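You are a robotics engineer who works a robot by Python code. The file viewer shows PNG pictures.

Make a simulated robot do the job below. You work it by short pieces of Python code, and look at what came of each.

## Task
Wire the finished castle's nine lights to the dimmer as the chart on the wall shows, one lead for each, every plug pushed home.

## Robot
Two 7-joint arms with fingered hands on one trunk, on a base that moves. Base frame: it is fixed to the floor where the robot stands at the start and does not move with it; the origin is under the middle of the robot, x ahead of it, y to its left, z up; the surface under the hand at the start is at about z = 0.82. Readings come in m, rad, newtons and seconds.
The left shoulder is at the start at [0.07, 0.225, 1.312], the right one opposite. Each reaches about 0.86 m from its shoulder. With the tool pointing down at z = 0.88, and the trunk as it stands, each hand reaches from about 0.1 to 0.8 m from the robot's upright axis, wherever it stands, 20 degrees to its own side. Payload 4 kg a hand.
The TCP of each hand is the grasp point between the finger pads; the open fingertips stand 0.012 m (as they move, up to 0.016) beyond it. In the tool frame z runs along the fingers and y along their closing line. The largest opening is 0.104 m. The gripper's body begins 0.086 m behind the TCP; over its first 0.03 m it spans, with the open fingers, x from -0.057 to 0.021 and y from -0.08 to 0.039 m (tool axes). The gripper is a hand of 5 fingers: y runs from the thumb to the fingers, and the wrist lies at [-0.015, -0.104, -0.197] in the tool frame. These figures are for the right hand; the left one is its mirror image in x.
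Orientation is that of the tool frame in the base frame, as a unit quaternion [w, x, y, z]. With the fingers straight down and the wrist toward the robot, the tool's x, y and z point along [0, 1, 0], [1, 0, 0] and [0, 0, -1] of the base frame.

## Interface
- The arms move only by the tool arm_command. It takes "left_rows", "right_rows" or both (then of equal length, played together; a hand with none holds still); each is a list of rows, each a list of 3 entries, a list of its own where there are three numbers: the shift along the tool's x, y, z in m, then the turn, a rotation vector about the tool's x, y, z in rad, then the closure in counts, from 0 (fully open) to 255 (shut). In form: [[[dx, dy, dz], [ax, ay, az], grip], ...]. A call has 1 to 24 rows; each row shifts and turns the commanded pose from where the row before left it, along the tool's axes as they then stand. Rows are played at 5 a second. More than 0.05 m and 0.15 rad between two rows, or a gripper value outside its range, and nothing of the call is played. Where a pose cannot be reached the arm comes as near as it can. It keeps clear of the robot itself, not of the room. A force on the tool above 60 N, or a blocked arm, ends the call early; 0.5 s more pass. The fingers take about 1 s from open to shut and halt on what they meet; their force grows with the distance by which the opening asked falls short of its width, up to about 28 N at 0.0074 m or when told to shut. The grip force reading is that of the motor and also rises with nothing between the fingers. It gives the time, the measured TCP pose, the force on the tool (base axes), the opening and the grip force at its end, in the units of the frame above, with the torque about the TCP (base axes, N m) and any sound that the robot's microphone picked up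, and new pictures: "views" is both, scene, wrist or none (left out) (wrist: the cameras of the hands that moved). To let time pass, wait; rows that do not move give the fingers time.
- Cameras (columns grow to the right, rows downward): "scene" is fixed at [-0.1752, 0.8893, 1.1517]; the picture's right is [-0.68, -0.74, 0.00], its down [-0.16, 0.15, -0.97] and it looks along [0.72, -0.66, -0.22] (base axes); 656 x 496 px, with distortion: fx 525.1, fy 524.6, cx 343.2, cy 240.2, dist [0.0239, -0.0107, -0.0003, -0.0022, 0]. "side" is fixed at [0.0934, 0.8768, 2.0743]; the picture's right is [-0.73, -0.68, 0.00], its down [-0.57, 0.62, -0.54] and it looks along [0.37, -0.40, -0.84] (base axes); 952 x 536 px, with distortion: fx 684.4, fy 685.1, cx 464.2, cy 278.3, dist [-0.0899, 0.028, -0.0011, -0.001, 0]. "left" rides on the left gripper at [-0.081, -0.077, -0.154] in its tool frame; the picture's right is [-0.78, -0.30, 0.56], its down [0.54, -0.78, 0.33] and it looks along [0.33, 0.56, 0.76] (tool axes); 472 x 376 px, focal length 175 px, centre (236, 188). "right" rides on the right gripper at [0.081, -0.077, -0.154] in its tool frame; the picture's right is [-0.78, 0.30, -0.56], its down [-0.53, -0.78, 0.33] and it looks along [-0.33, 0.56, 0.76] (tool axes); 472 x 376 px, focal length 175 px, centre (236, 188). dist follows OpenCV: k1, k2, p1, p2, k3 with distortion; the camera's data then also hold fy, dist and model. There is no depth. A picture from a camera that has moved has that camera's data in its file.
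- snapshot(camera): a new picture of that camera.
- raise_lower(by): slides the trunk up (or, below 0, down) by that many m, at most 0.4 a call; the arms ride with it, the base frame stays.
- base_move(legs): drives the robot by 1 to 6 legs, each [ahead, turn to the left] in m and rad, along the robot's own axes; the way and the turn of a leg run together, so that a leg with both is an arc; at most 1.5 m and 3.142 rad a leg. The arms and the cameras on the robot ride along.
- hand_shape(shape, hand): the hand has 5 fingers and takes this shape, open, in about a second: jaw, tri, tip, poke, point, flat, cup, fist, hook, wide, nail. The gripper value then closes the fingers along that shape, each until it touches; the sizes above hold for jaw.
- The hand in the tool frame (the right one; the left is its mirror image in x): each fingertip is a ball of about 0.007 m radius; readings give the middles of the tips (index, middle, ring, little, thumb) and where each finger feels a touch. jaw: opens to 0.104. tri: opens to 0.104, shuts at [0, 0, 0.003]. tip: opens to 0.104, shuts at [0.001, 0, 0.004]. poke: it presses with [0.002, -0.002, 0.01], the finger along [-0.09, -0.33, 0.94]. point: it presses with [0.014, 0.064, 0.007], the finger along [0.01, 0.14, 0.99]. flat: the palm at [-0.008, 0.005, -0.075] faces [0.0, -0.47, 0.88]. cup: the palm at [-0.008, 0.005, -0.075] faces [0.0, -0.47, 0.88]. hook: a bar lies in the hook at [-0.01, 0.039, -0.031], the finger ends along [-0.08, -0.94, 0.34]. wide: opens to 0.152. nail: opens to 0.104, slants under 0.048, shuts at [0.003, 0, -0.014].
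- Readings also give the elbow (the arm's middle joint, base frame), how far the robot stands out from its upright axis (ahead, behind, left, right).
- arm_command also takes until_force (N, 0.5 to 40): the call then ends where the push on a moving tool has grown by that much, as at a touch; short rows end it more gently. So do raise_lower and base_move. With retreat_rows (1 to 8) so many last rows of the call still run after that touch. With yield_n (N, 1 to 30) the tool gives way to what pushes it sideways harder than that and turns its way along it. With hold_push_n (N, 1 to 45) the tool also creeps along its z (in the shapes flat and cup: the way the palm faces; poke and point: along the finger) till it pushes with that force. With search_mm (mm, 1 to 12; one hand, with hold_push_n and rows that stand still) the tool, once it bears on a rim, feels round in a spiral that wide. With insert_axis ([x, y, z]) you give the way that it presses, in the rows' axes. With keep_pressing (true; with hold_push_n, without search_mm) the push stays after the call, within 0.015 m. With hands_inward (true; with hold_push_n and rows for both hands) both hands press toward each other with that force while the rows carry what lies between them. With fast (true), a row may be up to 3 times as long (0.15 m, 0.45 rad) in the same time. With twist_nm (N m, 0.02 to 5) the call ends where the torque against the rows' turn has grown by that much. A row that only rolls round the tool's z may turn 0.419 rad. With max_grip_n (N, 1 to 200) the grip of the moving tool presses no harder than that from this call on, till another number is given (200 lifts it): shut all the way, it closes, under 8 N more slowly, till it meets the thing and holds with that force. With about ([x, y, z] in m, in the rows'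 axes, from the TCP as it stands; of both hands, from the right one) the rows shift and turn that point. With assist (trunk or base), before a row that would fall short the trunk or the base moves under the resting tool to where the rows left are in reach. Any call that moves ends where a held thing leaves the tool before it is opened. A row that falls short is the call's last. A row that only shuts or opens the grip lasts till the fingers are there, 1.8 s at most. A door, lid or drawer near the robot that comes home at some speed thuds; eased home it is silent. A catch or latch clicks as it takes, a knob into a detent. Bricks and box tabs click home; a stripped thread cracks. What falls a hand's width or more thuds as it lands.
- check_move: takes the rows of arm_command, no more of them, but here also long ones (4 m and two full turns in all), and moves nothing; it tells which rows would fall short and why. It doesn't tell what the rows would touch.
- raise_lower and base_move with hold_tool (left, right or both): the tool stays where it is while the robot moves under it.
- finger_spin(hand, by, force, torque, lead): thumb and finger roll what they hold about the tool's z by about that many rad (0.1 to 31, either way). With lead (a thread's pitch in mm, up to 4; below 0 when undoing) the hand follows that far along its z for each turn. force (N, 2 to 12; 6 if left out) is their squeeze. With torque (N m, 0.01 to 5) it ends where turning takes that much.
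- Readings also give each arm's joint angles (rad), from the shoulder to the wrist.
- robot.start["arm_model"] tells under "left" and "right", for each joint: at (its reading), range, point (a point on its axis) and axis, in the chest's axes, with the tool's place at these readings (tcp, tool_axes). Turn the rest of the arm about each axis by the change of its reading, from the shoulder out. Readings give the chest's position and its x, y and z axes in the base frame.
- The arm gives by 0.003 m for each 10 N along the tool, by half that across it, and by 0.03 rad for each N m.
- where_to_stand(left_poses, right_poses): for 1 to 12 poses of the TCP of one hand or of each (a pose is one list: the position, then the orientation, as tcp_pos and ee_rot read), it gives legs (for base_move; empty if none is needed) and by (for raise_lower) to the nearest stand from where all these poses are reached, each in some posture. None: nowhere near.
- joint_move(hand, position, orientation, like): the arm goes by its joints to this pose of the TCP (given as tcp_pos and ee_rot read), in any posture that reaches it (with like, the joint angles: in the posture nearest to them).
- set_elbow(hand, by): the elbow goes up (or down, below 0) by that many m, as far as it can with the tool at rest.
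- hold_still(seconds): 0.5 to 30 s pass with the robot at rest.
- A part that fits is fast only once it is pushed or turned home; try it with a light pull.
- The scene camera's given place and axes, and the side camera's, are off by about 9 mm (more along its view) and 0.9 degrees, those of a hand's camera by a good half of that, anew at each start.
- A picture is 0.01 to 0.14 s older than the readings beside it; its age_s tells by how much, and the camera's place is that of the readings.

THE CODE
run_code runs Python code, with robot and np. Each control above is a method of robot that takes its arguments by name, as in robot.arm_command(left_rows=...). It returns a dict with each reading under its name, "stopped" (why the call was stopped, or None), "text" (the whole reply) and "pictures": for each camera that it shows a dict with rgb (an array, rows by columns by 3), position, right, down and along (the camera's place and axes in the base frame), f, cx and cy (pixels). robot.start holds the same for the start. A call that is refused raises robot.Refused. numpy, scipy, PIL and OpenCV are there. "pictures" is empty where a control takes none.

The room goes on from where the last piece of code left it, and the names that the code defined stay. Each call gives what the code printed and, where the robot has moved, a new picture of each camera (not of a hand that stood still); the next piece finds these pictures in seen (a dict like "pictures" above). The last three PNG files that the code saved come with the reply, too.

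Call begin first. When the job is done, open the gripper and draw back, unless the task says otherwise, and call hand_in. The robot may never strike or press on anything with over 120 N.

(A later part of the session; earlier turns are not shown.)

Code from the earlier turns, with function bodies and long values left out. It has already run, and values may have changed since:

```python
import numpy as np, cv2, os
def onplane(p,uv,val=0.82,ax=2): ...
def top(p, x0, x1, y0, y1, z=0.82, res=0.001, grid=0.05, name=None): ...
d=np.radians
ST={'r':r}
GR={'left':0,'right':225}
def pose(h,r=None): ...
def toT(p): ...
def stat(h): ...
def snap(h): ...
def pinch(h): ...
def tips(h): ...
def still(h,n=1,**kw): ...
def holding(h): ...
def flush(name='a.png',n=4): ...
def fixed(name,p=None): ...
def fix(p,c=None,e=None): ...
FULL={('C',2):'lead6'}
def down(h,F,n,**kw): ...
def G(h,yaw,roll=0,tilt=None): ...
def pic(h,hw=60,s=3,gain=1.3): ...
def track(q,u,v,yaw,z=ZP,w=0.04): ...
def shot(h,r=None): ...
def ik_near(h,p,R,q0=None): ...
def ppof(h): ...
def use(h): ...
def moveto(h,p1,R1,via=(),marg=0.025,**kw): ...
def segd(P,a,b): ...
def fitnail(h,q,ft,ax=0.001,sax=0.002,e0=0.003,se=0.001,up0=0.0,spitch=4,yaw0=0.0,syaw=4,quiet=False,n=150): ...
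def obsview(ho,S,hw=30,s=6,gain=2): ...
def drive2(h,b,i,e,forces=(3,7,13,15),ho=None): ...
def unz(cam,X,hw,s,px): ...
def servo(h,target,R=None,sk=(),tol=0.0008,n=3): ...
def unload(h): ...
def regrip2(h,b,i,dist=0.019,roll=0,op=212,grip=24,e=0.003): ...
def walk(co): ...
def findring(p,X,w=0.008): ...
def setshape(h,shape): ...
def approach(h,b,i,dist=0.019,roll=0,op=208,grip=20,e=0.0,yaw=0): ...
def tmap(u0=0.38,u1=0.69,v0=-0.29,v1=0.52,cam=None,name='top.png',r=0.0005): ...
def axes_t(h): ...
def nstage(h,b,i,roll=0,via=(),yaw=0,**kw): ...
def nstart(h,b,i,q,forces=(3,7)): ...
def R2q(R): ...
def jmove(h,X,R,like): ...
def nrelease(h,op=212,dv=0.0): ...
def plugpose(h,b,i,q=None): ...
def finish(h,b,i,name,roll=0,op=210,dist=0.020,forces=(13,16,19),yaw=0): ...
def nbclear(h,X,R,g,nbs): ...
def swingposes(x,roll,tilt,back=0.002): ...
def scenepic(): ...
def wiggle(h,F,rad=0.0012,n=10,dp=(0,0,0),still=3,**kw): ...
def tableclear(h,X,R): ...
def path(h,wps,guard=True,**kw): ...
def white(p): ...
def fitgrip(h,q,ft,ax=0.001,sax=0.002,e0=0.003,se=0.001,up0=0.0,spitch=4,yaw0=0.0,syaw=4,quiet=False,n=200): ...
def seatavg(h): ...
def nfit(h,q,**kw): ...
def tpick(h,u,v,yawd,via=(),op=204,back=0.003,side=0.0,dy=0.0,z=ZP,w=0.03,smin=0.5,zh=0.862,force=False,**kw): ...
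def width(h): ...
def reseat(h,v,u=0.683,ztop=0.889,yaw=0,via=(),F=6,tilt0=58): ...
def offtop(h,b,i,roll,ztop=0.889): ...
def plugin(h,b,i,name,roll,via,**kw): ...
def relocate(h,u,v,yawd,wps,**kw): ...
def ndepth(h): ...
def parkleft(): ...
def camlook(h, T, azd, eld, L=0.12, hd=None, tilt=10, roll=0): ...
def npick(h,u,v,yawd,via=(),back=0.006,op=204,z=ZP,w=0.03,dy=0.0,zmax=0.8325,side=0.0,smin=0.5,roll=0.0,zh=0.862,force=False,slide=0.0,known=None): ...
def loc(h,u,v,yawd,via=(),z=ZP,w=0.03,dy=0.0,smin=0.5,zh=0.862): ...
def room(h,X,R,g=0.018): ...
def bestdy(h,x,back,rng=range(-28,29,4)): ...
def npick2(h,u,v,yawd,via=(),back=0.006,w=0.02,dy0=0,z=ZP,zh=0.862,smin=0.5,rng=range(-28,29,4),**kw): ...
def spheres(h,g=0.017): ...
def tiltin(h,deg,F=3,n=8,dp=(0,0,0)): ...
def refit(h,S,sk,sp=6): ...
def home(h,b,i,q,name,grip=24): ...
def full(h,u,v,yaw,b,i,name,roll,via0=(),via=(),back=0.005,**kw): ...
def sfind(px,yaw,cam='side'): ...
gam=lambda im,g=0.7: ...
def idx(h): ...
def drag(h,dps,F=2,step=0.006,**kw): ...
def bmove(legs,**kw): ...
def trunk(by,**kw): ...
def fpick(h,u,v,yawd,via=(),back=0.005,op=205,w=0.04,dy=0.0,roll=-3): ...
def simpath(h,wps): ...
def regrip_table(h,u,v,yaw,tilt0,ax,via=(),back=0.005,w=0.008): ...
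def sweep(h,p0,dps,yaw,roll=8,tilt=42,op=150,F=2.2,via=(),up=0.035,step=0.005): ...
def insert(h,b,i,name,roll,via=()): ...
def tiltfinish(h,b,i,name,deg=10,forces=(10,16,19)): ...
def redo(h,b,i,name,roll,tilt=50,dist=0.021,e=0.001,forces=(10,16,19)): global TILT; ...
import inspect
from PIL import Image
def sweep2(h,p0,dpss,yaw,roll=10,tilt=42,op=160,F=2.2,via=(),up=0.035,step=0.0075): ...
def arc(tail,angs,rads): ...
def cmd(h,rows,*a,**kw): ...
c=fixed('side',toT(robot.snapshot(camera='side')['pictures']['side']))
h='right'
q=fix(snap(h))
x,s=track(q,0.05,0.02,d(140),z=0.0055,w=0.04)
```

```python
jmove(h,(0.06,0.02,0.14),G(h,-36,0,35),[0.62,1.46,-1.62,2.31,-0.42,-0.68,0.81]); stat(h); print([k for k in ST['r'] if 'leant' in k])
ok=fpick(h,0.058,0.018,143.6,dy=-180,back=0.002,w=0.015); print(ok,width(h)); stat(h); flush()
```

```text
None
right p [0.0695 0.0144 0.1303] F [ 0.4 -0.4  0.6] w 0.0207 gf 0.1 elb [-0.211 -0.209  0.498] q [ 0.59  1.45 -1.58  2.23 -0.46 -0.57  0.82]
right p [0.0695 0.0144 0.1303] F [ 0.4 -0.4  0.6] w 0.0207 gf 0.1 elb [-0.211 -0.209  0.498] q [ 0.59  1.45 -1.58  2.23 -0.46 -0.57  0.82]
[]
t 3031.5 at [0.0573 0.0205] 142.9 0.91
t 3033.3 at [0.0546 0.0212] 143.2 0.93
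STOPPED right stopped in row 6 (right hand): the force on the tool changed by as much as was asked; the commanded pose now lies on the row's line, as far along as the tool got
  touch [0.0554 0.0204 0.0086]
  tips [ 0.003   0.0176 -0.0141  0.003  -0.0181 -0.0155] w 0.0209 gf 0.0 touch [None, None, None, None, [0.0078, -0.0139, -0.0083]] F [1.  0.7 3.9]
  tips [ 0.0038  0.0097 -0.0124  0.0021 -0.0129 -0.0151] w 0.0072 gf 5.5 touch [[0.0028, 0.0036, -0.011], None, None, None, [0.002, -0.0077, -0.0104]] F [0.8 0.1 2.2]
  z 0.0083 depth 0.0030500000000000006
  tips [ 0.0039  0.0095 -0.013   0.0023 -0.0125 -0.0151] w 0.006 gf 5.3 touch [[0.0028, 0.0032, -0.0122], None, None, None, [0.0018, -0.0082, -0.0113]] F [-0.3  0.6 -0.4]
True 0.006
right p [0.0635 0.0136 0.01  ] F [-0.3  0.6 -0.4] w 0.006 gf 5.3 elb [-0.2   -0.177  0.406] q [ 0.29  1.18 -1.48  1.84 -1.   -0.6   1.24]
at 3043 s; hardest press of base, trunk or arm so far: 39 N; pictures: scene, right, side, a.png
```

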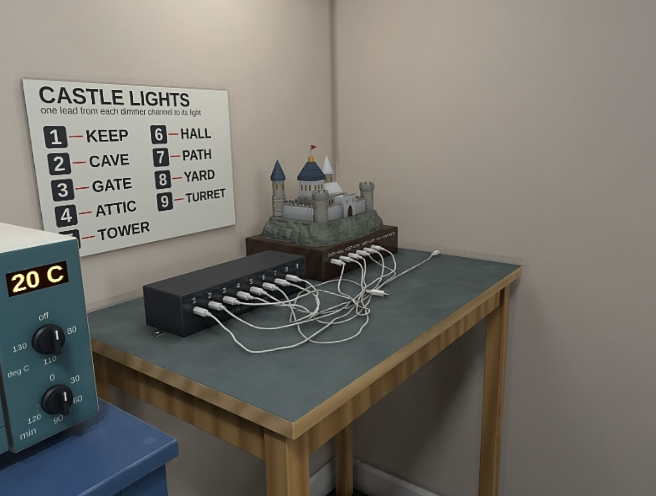

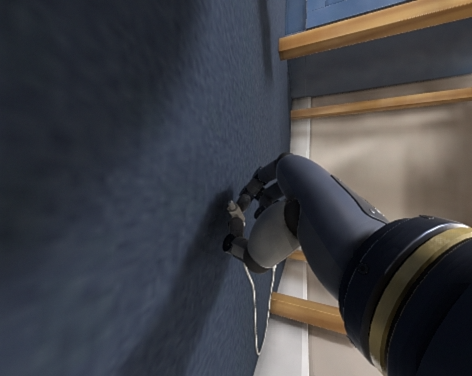

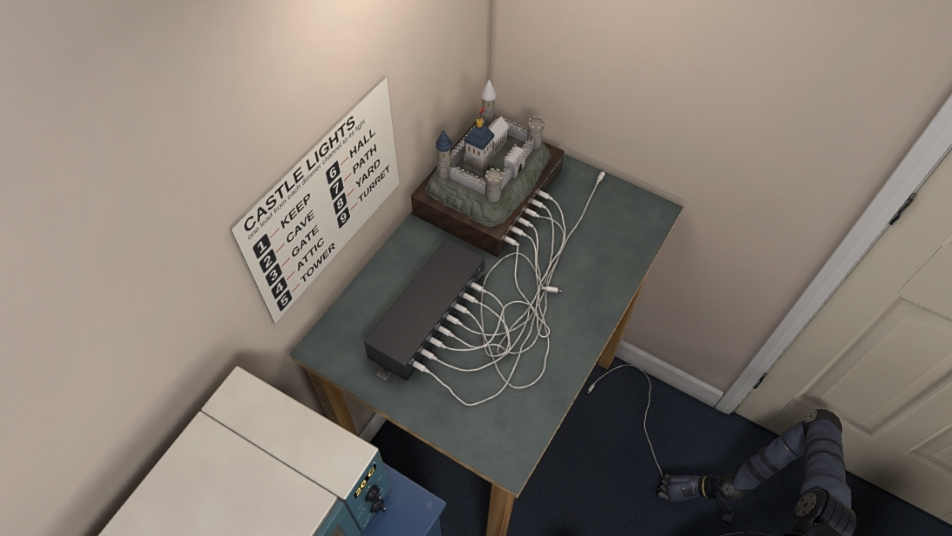

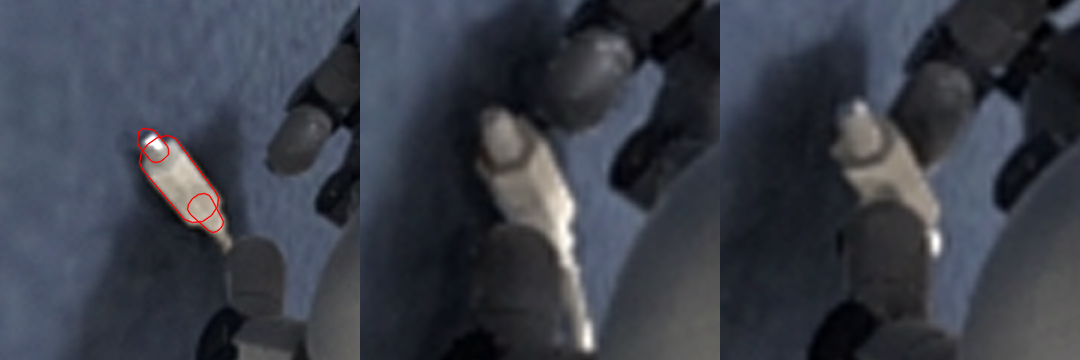

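```python
off=np.array([-0.339,0.024,-0.895])
W=[((0.45,0.0,1.05),G(h,-36,0,38)),((0.48,-0.05,1.3),G(h,-36,0,38)),((0.47,-0.12,1.53),G(h,-36,0,45)),((0.46,-0.16,1.48),G(h,-36,0,45)),((0.45,0.10,1.2),G(h,-45,0,40)),((0.44,0.41,0.86),G(h,-50,0,38))]
print(simpath(h,[(np.array(X)+off,R) for X,R in W]))
qq=np.array(ST['r'][h+'_joint angles'])
P=[pinch(h)]+[np.array(X)+off for X,R in W]; Rs=[pose(h)[1]]+[R for X,R in W]
from scipy.spatial.transform import Rotation as Rot, Slerp
for k in range(len(W)):
    sl=Slerp([0,1],Rot.from_matrix([Rs[k],Rs[k+1]]))
    for t in np.linspace(0,1,6)[1:]:
        qq,e,pts=ik_near(h,P[k]*(1-t)+P[k+1]*t,sl(t).as_matrix(),qq)
    print(k,np.round(qq,2),round(e,4),'elb',np.round(pts[3]-off,2),'wr',np.round(pts[5]-off,2))
print(robot.start['arm_model']['right']['range'])
```

```text
right [ 0.65  1.38 -1.49  2.19 -0.25 -0.58  0.62] 0.0001 elb [-0.19 -0.2   0.48]
right [ 1.01  1.72 -0.99  2.34  1.24 -0.71 -0.38] 0.0001 elb [-0.27 -0.21  0.57]
right [ 1.45  1.53 -0.6   1.98  1.68 -1.4  -0.76] 0.0 elb [-0.22 -0.21  0.56]
right [ 1.43  1.77 -0.82  2.    1.8  -1.14 -0.95] 0.0 elb [-0.29 -0.21  0.56]
right [ 0.9   1.04 -1.22  2.46  0.41 -1.39  0.31] 0.0355 elb [-0.1  -0.16  0.44]
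right [ 0.48 -0.1  -1.72  1.11 -0.42 -1.25  0.9 ] 0.0001 elb [-0.08  0.16  0.25]
None
0 [ 0.63  1.4  -1.48  2.24 -0.24 -0.61  0.61] 0.0 elb [ 0.14 -0.23  1.38] wr [ 0.3  -0.02  1.21]
1 [ 0.97  1.75 -0.92  2.38  1.26 -0.72 -0.37] 0.0 elb [ 0.06 -0.23  1.47] wr [ 0.33 -0.07  1.46]
2 [ 1.34  1.51 -0.44  1.99  1.68 -1.46 -0.73] 0.0 elb [ 0.13 -0.24  1.45] wr [ 0.3  -0.13  1.68]
3 [ 1.3   1.81 -0.69  2.02  1.85 -1.12 -0.94] 0.0 elb [ 0.03 -0.23  1.47] wr [ 0.29 -0.17  1.63]
4 [ 1.28  1.02 -1.56  2.46  0.5  -1.4   0.48] 0.0438 elb [ 0.28 -0.18  1.38] wr [0.35 0.12 1.37]
5 [ 0.58 -0.13 -1.88  1.14 -0.28 -1.33  0.99] 0.0 elb [0.28 0.15 1.16] wr [0.29 0.43 1.02]
[[-1.15192, 2.96706], [-0.40143, 2.56563], [-2.56563, 2.56563], [0.03491, 2.51327], [-2.86234, 2.86234], [-2.00713, 2.00713], [-3.00197, 3.00197]]
at 3043 s; hardest press of base, trunk or arm so far: 39 N; pictures: none, as the robot has not moved
```

```python
off=np.array([-0.236,0.017,-0.895])
path(h,[((0.13,-0.02,0.10),G(h,-36,0,38))],tail=0,max_grip_n=16); tips(h)
path('left',[((0.17,0.68,0.37),G('left',0,0,42))],tail=0)
use(h)
trunk(0.4); trunk(0.4); trunk(0.095); tips(h); stat(h)
path(h,[((0.25,-0.05,1.3),G(h,-36,0,38)),((0.225,-0.13,1.53),G(h,-36,0,45))],tail=0,views='wrist'); tips(h); stat(h); pic(h,40,5,1.5)
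Image.fromarray(robot.snapshot(camera='scene')['pictures']['scene']['rgb']).save('b.png')
if holding(h):
    bmove([[0.232,0]]); tips(h); stat(h)
flush()
```

```text
tips [ 0.0039  0.0095 -0.013   0.002  -0.0124 -0.0145] w 0.0062 gf 7.4 touch [[0.0025, 0.0044, -0.0114], None, None, None, [0.0004, -0.0078, -0.0121]] F [-1.2 -0.4 -0.1]
chest z 0.9444 None None
chest z 1.3431 None None
chest z 1.4395 None None
  tips [ 0.0039  0.0095 -0.013   0.002  -0.0124 -0.0145] w 0.0061 gf 7.0 touch [[0.0015, 0.0041, -0.0111], None, None, None, [0.0021, -0.0082, -0.0108]] F [-0.2  0.4 -1.1]
right p [ 0.1394 -0.0275  0.9831] F [-0.2  0.4 -1.1] w 0.0061 gf 7.0 elb [-0.188 -0.199  1.354] q [ 0.6   1.31 -1.5   1.92 -0.5  -0.39  0.86]
  tips [ 0.0039  0.0095 -0.013   0.002  -0.0124 -0.0145] w 0.0061 gf 6.9 touch [[0.0022, 0.0042, -0.0109], None, None, None, [0.0022, -0.0083, -0.0107]] F [-0.3  0.3  0.3]
right p [ 0.2305 -0.1347  1.5225] F [-0.3  0.3  0.3] w 0.0061 gf 6.9 elb [-0.166 -0.206  1.472] q [ 1.82  1.37 -1.11  1.69  1.6  -1.3  -0.91]
base [-0.052  0.336] hd -3.3 None None [0.562, 0.27, 0.619, 0.608]
  tips [ 0.0039  0.0095 -0.013   0.002  -0.0124 -0.0145] w 0.0061 gf 6.9 touch [[0.0013, 0.0037, -0.0111], None, None, None, [0.0021, -0.0081, -0.0112]] F [-0.6  0.2 -1. ]
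right p [ 0.4637 -0.1491  1.5218] F [-0.6  0.2 -1. ] w 0.0061 gf 6.9 elb [ 0.065 -0.217  1.469] q [ 1.82  1.36 -1.11  1.69  1.6  -1.3  -0.91]
at 3075 s; hardest press of base, trunk or arm so far: 39 N; pictures: scene, right, left, side, b.png, a.png
```

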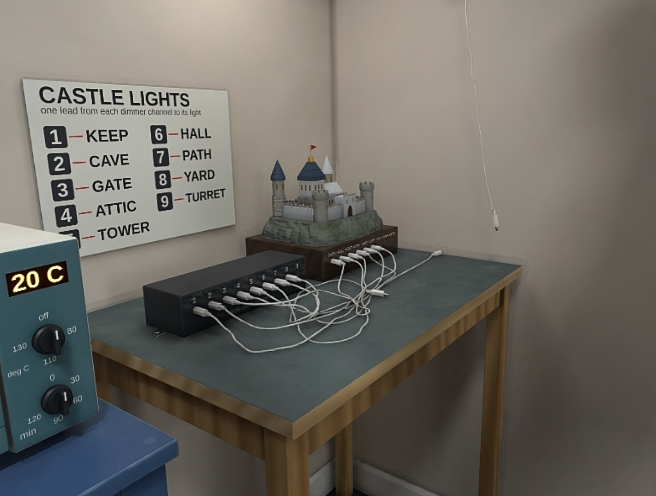

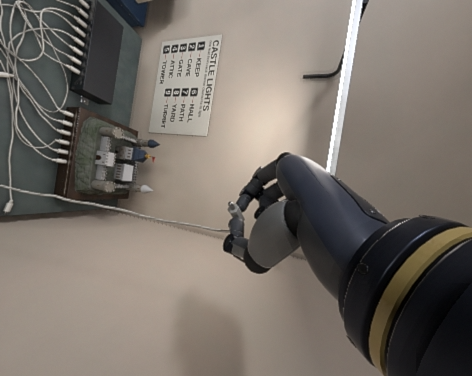

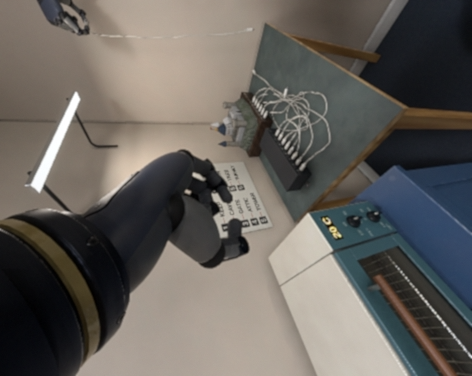

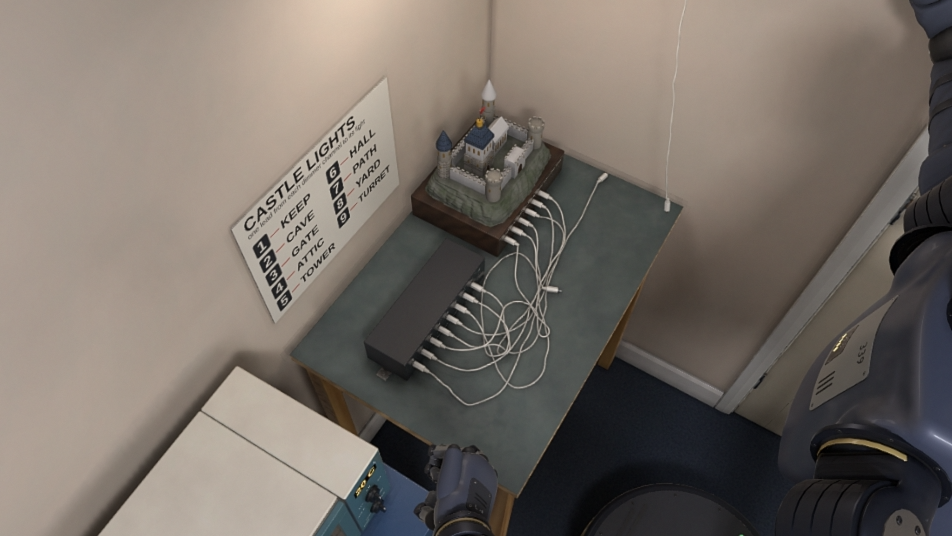

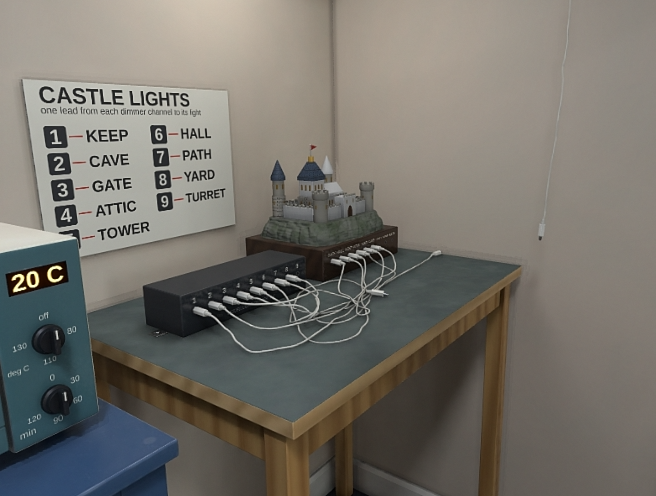

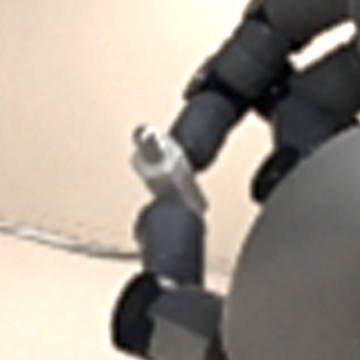

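```python
path(h,[((0.48,-0.15,1.46),G(h,-36,0,45),0.02),((0.48,-0.14,1.425),None,0.005)],tail=1); tips(h)
Image.fromarray(robot.snapshot(camera='side')['pictures']['side']['rgb']).save('b.png')
path(h,[((0.47,0.11,1.18),G(h,-45,0,40),0.025),((0.445,0.385,0.89),G(h,-50,0,38),0.025)],tail=0); tips(h); stat(h)
path(h,[((0.44,0.40,0.842),G(h,-50,-3,38),0.012),((0.44,0.40,0.834),None,0.004)],tail=1,ok=True); tips(h)
down(h,3,4); print('set down',pinch(h)); GR[h]=205; down(h,1,3)
X=pinch(h); path(h,[(X+[0,0,0.012],None,0.006),((0.44,0.30,0.95),G(h,-36,0,38)),((0.42,0.0,1.0),G(h,-10,0,38))],tail=1); stat(h)
tmap(0.34,0.69,-0.30,0.52,r=0.0005); flush()
```

```text
tips [ 0.0039  0.0095 -0.013   0.002  -0.0124 -0.0145] w 0.0061 gf 7.4 touch [[0.0022, 0.0039, -0.0111], None, None, None, [0.0018, -0.0078, -0.0111]] F [ 0.8  0.  -0.2]
  tips [ 0.0034  0.0094 -0.0132  0.002  -0.0124 -0.0145] w 0.0056 gf 7.0 touch [[0.0022, 0.0041, -0.0103], None, None, None, [0.0002, -0.0078, -0.0098]] F [0.2 0.4 0.2]
right p [0.4505 0.3754 0.8817] F [0.2 0.4 0.2] w 0.0056 gf 7.0 elb [0.209 0.128 1.183] q [ 0.67 -0.04 -1.66  1.07 -0.24 -1.09  0.81]
  !! right hand out of reach, approached as far as the arm can: row 5 (row 5: the arm would meet the robot's body; short by 0.004 m and 0.0 rad)
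right p [0.4463 0.3926 0.8367] F [ 0.1 -0.2  0.2] w 0.0055 gf 7.4 elb [0.179 0.174 1.17 ] q [ 0.57 -0.18 -1.64  0.76 -0.43 -0.93  0.95]
Traceback (most recent call last):
  File "code136", line 10, in path
    return _path0(h,wps,**kw)
  File "code40", line 17, in path
    r=cmd(h,rows[i:i+24],**k2)
  File "code255", line 8, in cmd
    r=_cmd1(h,rows,*a,**kw)
  File "code129", line 6, in cmd
    if not short_ok: stat(h); raise Halt('fell short')
                              ^^^^^^^^^^^^^^^^^^^^^^^^
Halt: fell short
at 3094 s; hardest press of base, trunk or arm so far: 39 N; pictures: scene, right, side, b.png
```

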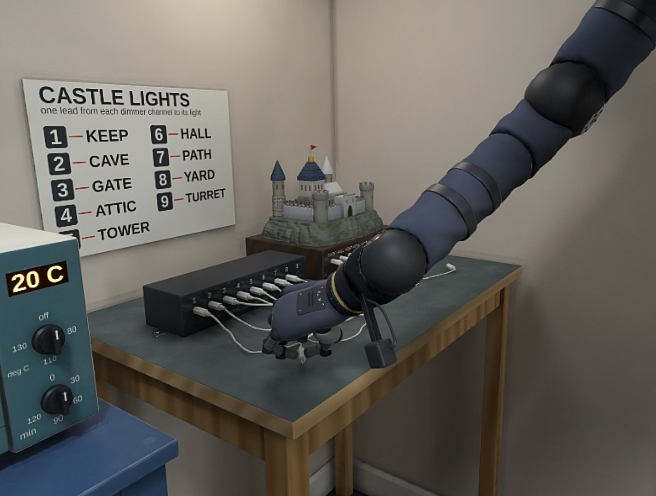

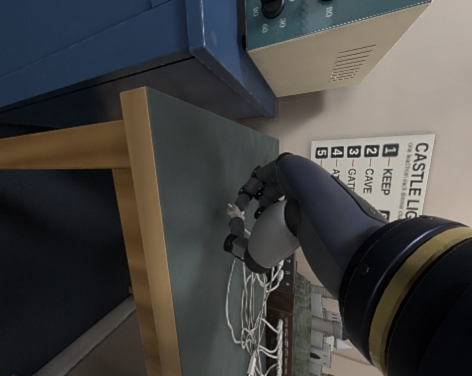

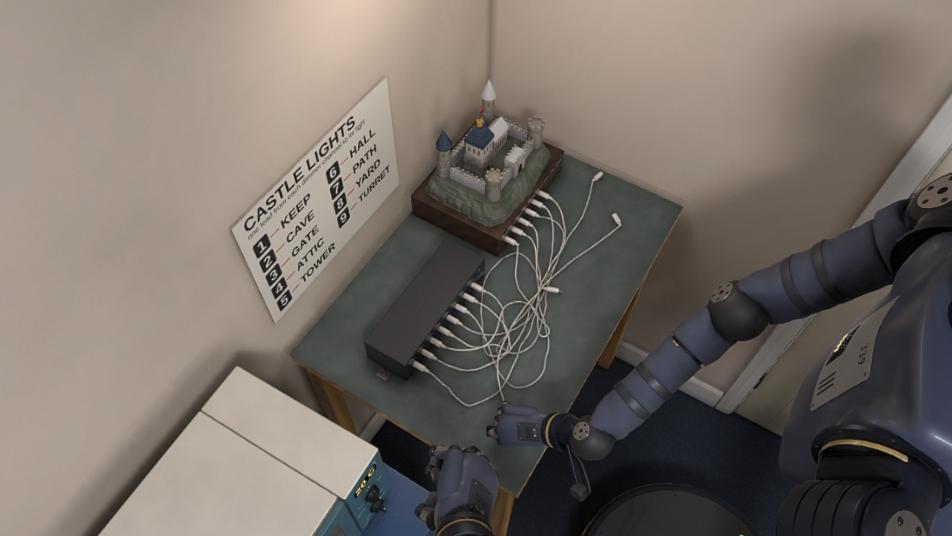

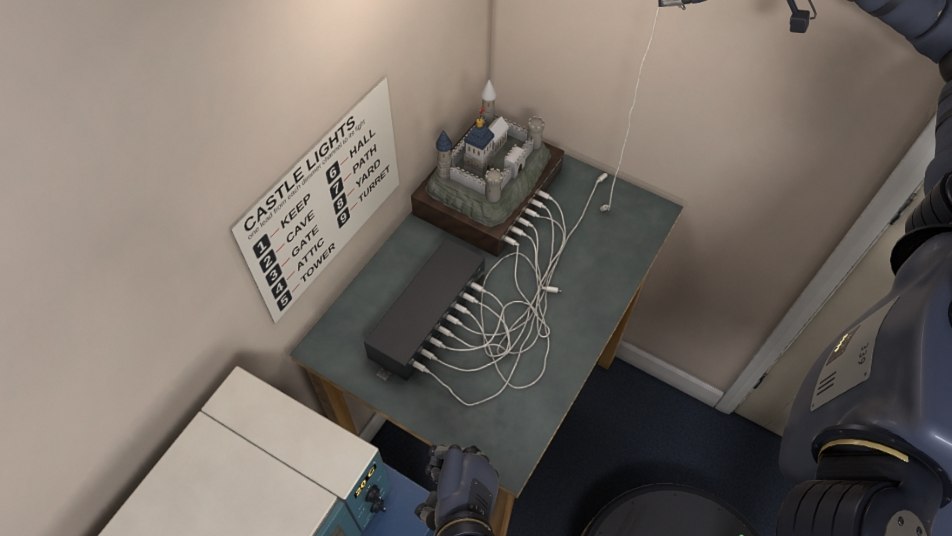

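```python
print(pinch(h)); trunk(-(pinch(h)[2]-0.8295),until_force=3); print(pinch(h)); tips(h)
GR[h]=205; still(h,3,ok=True,short_ok=True)
X=pinch(h); path(h,[(X+[0,0,0.012],None,0.006),((0.43,0.33,0.94),G(h,-40,0,38)),((0.42,0.0,1.12),G(h,-10,0,38))],tail=0); stat(h)
bmove([[0.098,0]]); trunk(1.25-ST['r']['chest position'][2]); stat(h); stat('left')
tmap(0.34,0.69,-0.30,0.52,r=0.0005); flush()
```

```text
[0.439  0.4003 0.8462]
chest z 1.4259 None None
[0.4375 0.402  0.8297]
  tips [ 0.0034  0.0095 -0.0135  0.002  -0.0124 -0.0145] w 0.0066 gf 7.4 touch [[0.0024, 0.0041, -0.011], None, None, None, [0.002, -0.0064, -0.0117]] F [ 0.7 -0.6  1.1]
  !! right hand out of reach, approached as far as the arm can: row 21 (row 21: joint 3 at its end (1 is at the shoulder); short by 0.023 m and 0.035 rad)
right p [0.4347 0.0147 1.0992] F [-1.   0.1  0.4] w 0.0204 gf 0.1 elb [ 0.104 -0.208  1.451] q [ 1.93  1.23 -2.57  1.98  1.06 -0.03 -0.57]
Traceback (most recent call last):
  File "code136", line 10, in path
    return _path0(h,wps,**kw)
  File "code40", line 17, in path
    r=cmd(h,rows[i:i+24],**k2)
  File "code255", line 8, in cmd
    r=_cmd1(h,rows,*a,**kw)
  File "code129", line 6, in cmd
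    if not short_ok: stat(h); raise Halt('fell short')
                              ^^^^^^^^^^^^^^^^^^^^^^^^
Halt: fell short
at 3108 s; hardest press of base, trunk or arm so far: 39 N; pictures: scene, right, left, side
```

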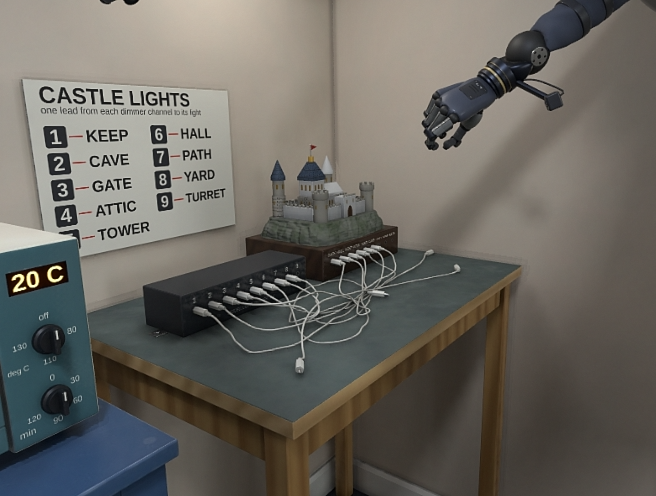

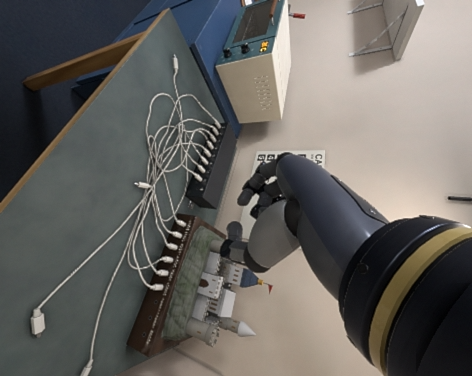

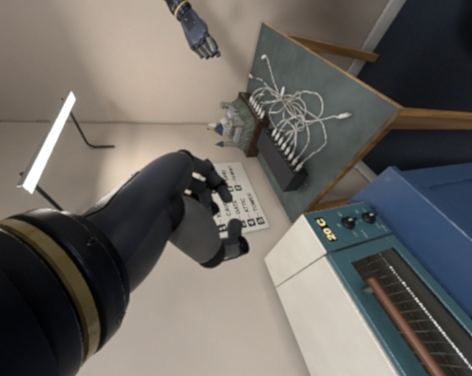

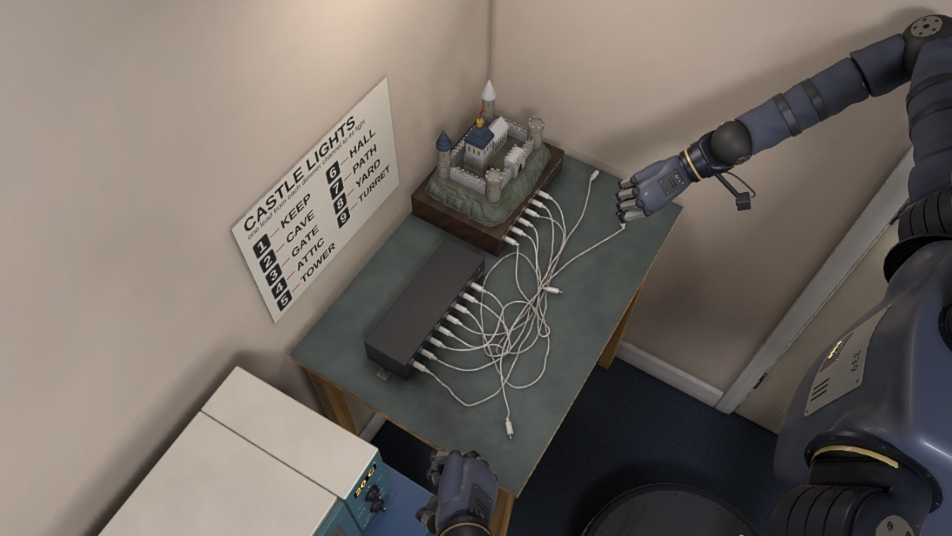

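```python
r=robot.set_elbow(hand='right',by=-0.2); ST['r']=r; stat('right')
use('left'); path('left',[((0.36,0.50,1.2),G('left',30,0,42))],tail=0,short_ok=True); stat('left')
trunk(1.29-ST['r']['chest position'][2]); bmove([[0.098,0]]); stat('right'); stat('left')
tmap(0.34,0.69,-0.30,0.52,r=0.0005); flush()
```

```text
right p [0.4342 0.0147 1.0989] F [ 0.3 -0.4 -1.1] w 0.0204 gf 0.0 elb [ 0.03  -0.202  1.309] q [ 0.24  1.23 -0.56  1.99  1.37 -0.56 -1.21]
  !! left hand out of reach, approached as far as the arm can: row 4 (row 4: joint 4 at its end (1 is at the shoulder); short by 0.014 m and 0.035 rad)
left p [0.3898 0.5724 1.2106] F [ 0.4 -0.6  0. ] w 0.0209 gf 0.1 elb [0.062 0.887 1.416] q [ 1.94  1.58 -2.19  2.51  0.73 -0.64 -0.16]
chest z 1.289 None None
base [0.045 0.329] hd -2.9 None None [0.531, 0.27, 0.623, 0.609]
right p [0.5363 0.0083 0.9626] F [0.2 0.2 0.5] w 0.0204 gf 0.0 elb [ 0.129 -0.207  1.178] q [ 0.23  1.23 -0.56  1.98  1.37 -0.56 -1.21]
left p [0.4926 0.5684 1.0777] F [ 0.5  0.7 -0.2] w 0.0209 gf 0.0 elb [0.162 0.879 1.283] q [ 1.94  1.58 -2.2   2.51  0.72 -0.64 -0.16]
at 3124 s; hardest press of base, trunk or arm so far: 39 N; pictures: scene, right, left, side, top.png
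```

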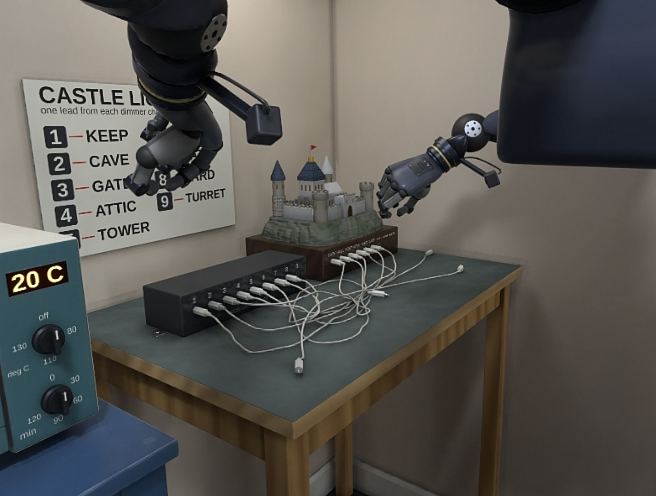

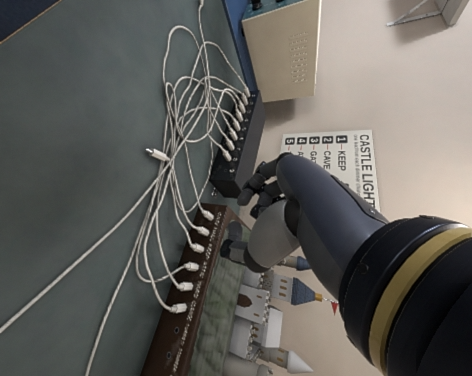

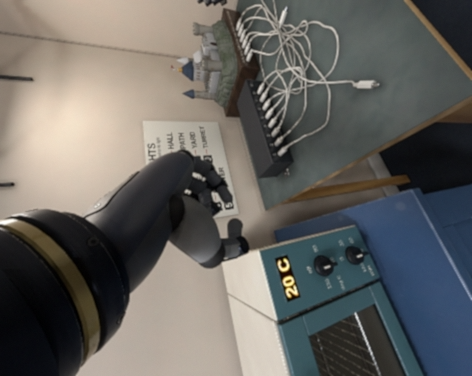

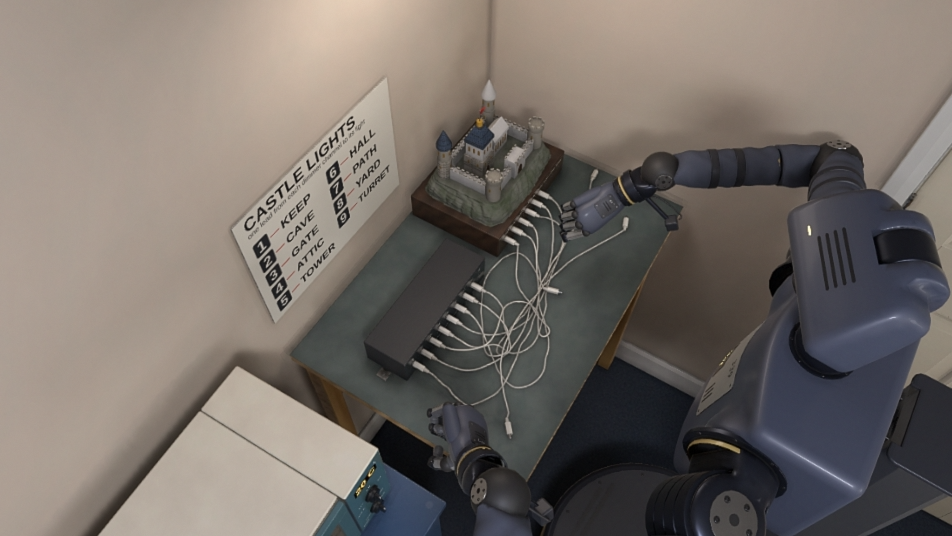

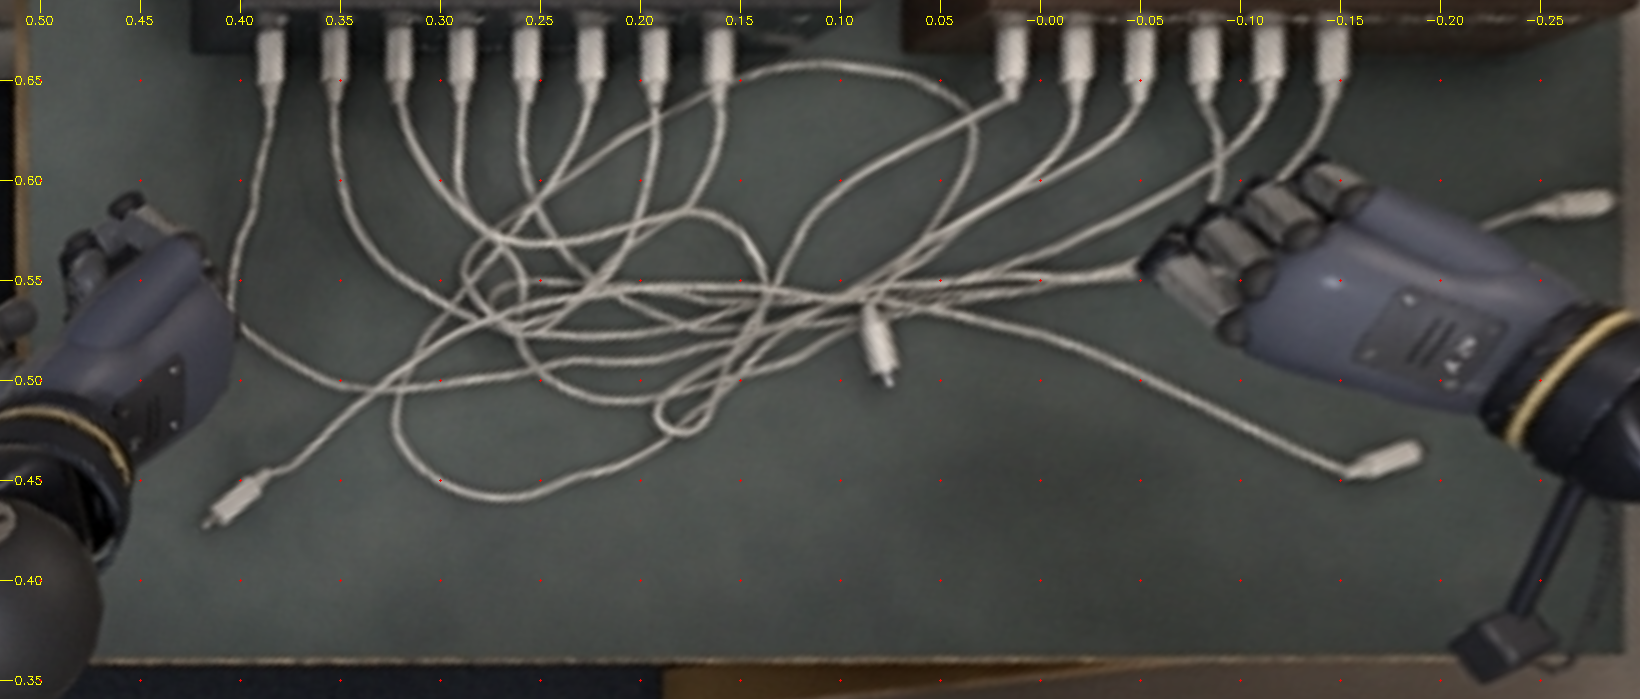

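```python
use('right'); path('right',[((0.46,-0.13,1.06),G('right',-15,0,42))],tail=0,short_ok=True); stat('right')
h='left'; use(h); TILT=d(46)
def ovend(pts):
    P=[pts[3]*(1-t)+pts[5]*t for t in np.linspace(0,1,12)]+[pts[1]*(1-t)+pts[3]*t for t in np.linspace(0,1,8)]+[pts[6]]
    return min(np.linalg.norm([max(0.54-p[0],0),max(0.61-p[1],0),max(p[2]-1.03,0)]) for p in P)
def simw(h,W,n=6):
    qq=np.array(ST['r'][h+'_joint angles']); P=[pinch(h)]+[np.array(X) for X,R in W]; Rs=[pose(h)[1]]+[R for X,R in W]
    for k in range(len(W)):
        sl=Slerp([0,1],Rot.from_matrix([Rs[k],Rs[k+1]])); em=0; od=9
        for t in np.linspace(0,1,n)[1:]:
            qq,e,pts=ik_near(h,P[k]*(1-t)+P[k+1]*t,sl(t).as_matrix(),qq); em=max(em,e); od=min(od,ovend(pts))
        print(k,np.round(qq,2),round(em,4),'elb',np.round(pts[3],2),'wr',np.round(pts[5],2),'oven %.2f'%od)
simw(h,[((0.48,0.45,0.96),G(h,70,0)),((0.44,0.40,0.87),G(h,131,0)),((0.44,0.40,0.828),G(h,131,0)),((0.50,0.38,0.89),G(h,70,0)),((0.58,0.28,0.92),G(h,10,10)),((0.60,0.15,0.90),G(h,0,20)),((0.645,0.148,0.863),G(h,0,20))])
```

```text
right p [ 0.4686 -0.1302  1.0514] F [-0.1  0.7 -0.2] w 0.0204 gf 0.1 elb [ 0.048 -0.223  1.349] q [ 0.64  1.84 -1.09  1.98  2.66 -0.41 -2.28]
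0 [ 1.43  0.34 -2.11  2.17  0.47 -1.96  1.39] 0.0359 elb [0.44 0.63 1.23] wr [0.34 0.36 1.11] oven 0.21
1 [ 1.31 -0.08 -2.16  1.35  1.36 -1.96  2.05] 0.0 elb [0.44 0.49 1.19] wr [0.45 0.23 1.02] oven 0.23
2 [ 1.23 -0.12 -2.21  1.22  1.32 -1.89  2.01] 0.0 elb [0.43 0.48 1.17] wr [0.45 0.23 0.98] oven 0.22
3 [ 1.57 -0.13 -2.44  1.81  0.8  -1.62  1.71] 0.0 elb [0.45 0.47 1.27] wr [0.36 0.29 1.04] oven 0.24
4 [ 1.77 -0.03 -2.52  1.8   0.24 -0.82  1.12] 0.0 elb [0.45 0.51 1.34] wr [0.44 0.33 1.08] oven 0.28
5 [ 1.66 -0.35 -2.47  1.3   0.75 -0.58  0.55] 0.0 elb [0.43 0.41 1.3 ] wr [0.47 0.2  1.07] oven 0.29
6 [ 1.48 -0.35 -2.49  1.    0.84 -0.47  0.32] 0.0 elb [0.42 0.41 1.25] wr [0.51 0.2  1.04] oven 0.32
at 3131 s; hardest press of base, trunk or arm so far: 39 N; pictures: scene, right, side
```

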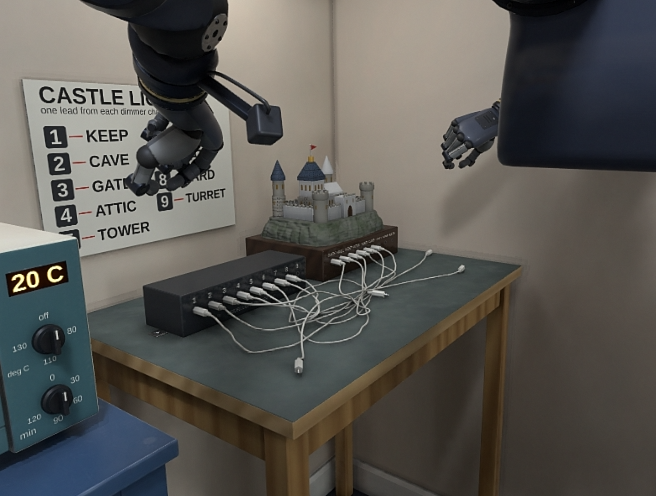

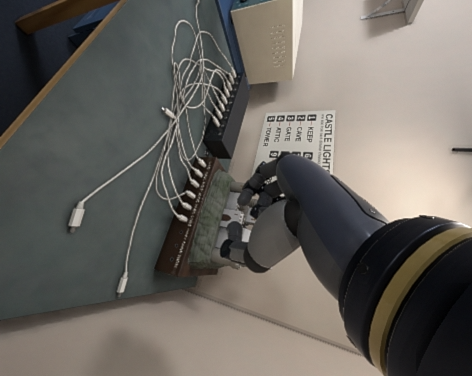

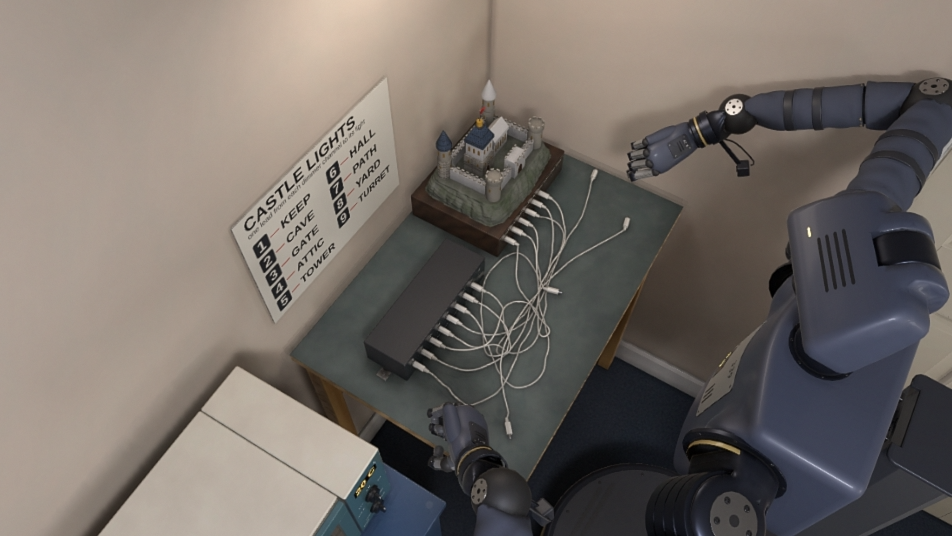

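```python
h='left'; use(h); GR[h]=205; TILT=d(46)
ok=npick2(h,0.441,0.402,131,via=[((0.51,0.46,0.90),G(h,40,0)),((0.47,0.42,0.87),G(h,90,0))],back=0.006,roll=-3,op=205,w=0.02,dy0=-6,rng=range(-6,-5))
print(ok,width(h)); stat(h)
if ok and width(h)>0.005:
    path(h,[((0.50,0.39,0.875),G(h,70,0),0.025),((0.57,0.32,0.905),G(h,15,8),0.025),((0.585,0.16,0.90),G(h,0,20),0.02)],tail=0); tips(h); stat(h)
    tmap(0.34,0.69,-0.30,0.52,r=0.0006)
    if holding(h): print(insert(h,'D',9,'F1',20))
stat(h); flush()
```

```text
t 3140.7 at [0.4402 0.4046] 128.9 0.7
t 3142.5 at [0.4388 0.4042] 130.9 0.74
  dy -6 room 126.7
STOPPED left stopped in row 6 (left hand): the force on the tool changed by as much as was asked; the commanded pose now lies on the row's line, as far along as the tool got
  touch [0.4439 0.3997 0.8295]
  tips [-0.0026  0.0173 -0.014  -0.0034 -0.0176 -0.0147] w 0.0203 gf 0.0 touch [None, None, None, None, [-0.0084, -0.0125, -0.0083]] F [-0.8 -0.5  2.7]
  tips [-0.004   0.0092 -0.0132 -0.0018 -0.0135 -0.015 ] w 0.0072 gf 6.1 touch [[-0.0025, 0.0059, -0.0093], None, None, None, [-0.0029, -0.0079, -0.0102]] F [-0.2  0.1  4.2]
  z 0.8283 depth 0.00435
  tips [-0.0032  0.0097 -0.0128 -0.0031 -0.0131 -0.0149] w 0.0063 gf 5.1 touch [[-0.0018, 0.0044, -0.0104], None, None, None, [-0.0005, -0.007, -0.0113]] F [-0.2 -0.4 -0.5]
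True 0.0063
left p [0.4384 0.4102 0.8304] F [-0.2 -0.4 -0.5] w 0.0063 gf 5.1 elb [0.422 0.498 1.146] q [ 1.15 -0.06 -2.11  1.3   1.08 -2.01  1.99]
  tips [-0.0027  0.0092 -0.0132 -0.0031 -0.0131 -0.0149] w 0.0064 gf 5.6 touch [[-0.0015, 0.0039, -0.0114], None, None, None, [-0.0018, -0.0074, -0.0111]] F [ 0.4 -0.5 -0.1]
left p [0.5939 0.1614 0.8946] F [ 0.4 -0.5 -0.1] w 0.0064 gf 5.6 elb [0.442 0.49  1.201] q [ 1.32 -0.07 -1.98  1.35  0.55 -0.86  0.07]
  tips [-0.004   0.0097 -0.0139 -0.002  -0.0132 -0.0147] w 0.0072 gf 5.5 touch [[-0.0018, 0.005, -0.0103], None, None, None, [-0.0023, -0.0071, -0.0117]] F [ 0.1  0.2 -0.5]
no rings
  nailfit: ax 5.2 e 1.8 yaw -3.2 noseup 7.1 score 23.5
t 3162.4 tip-sock [-9.5 -0.6  5. ]
no rings
  nailfit: ax 6.0 e 1.4 yaw -2.7 noseup 5.5 score 21.0
t 3164.6 tip-sock [-2.1  1.1 -0.9] axis [ 0.999  0.007 -0.032]
  tips [-0.004   0.0097 -0.0139 -0.002  -0.0132 -0.0147] w 0.0072 gf 5.4 touch [[-0.0017, 0.0035, -0.0096], None, None, None, [-0.0024, -0.0075, -0.0122]] F [-0.1 -0.1  0.3]
  clear at home (0.0064, 'dimmer', 17)
  pre [-2.2  0.5 -0.6]
  tips [-0.0027  0.0096 -0.0133 -0.0029 -0.0131 -0.0145] w 0.0072 gf 7.2 touch [[-0.0033, 0.0034, -0.0095], None, None, None, [-0.0002, -0.0067, -0.0085]] F [-1.8  0.9  0.4]
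  mean F [-0.5135  0.5062 -0.03  ]
t 3168.8 F 3 rigid [ 4.2 -0.2  1.2] pinch [-23.1  -2.4   3.1]
D 9 front face -4.0 mm yaw 1.1 pitch -0.7 score 0.64
  tips [-0.0037  0.0093 -0.0144 -0.0042 -0.013  -0.0147] w 0.0064 gf 12.2 touch [[-0.0015, 0.0041, -0.0091], None, None, None, [-0.0008, -0.0086, -0.0078]] F [-3.7  1.7  0.4]
  mean F [-4.0719  1.4359  0.35  ]
t 3172.1 F 5 rigid [ 8.3 -0.   0.7] pinch [-19.   -2.3   2.5]
D 9 front face -4.0 mm yaw -1.1 pitch 0.8 score 0.67
  tips [-0.003   0.009  -0.0135 -0.0031 -0.0133 -0.0155] w 0.0043 gf 23.9 touch [[-0.0012, 0.0045, -0.008], None, None, None, [0.0002, -0.0078, -0.0064]] F [-6.8 -0.4 -1.3]
  mean F [-8.4518  0.9554 -0.36  ]
t 3174.9 F 10 rigid [11.7 -0.8  1.5] pinch [-15.6  -2.9   3.4]
D 9 front face -2.6 mm yaw -0.4 pitch 0.2 score 0.69
  >> heard snap
  tips [-0.003   0.009  -0.0135 -0.0047 -0.0129 -0.0148] w 0.0052 gf 24.3 touch [[-0.0023, 0.0037, -0.0085], None, None, None, [-0.0016, -0.0077, -0.0084]] F [-15.3   2.1   1.9]
  mean F [-14.6377   2.6253   1.35  ]
t 3177.8 F 16 rigid [15.6 -1.5  1.8] pinch [-11.7  -3.6   3.7]
D 9 front face -0.2 mm yaw 0.6 pitch -0.1 score 0.70
  tips [-0.0031  0.0165 -0.013  -0.003  -0.0165 -0.0154] w 0.0179 gf 0.1 touch [None, None, [0.0284, 0.0116, -0.0293], None, None] F [-2.4  0.2  3.3]
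D 9 front face 0.5 mm yaw -0.4 pitch 0.2 score 0.93
True
left p [0.6331 0.148  0.8959] F [-0.  -0.2 -0.8] w 0.018 gf 0.0 elb [0.421 0.483 1.154] q [ 1.14 -0.09 -1.61  1.08  0.73 -0.87 -0.47]
at 3184 s; hardest press of base, trunk or arm so far: 39 N; pictures: scene, left, side, top.png, a.png
```

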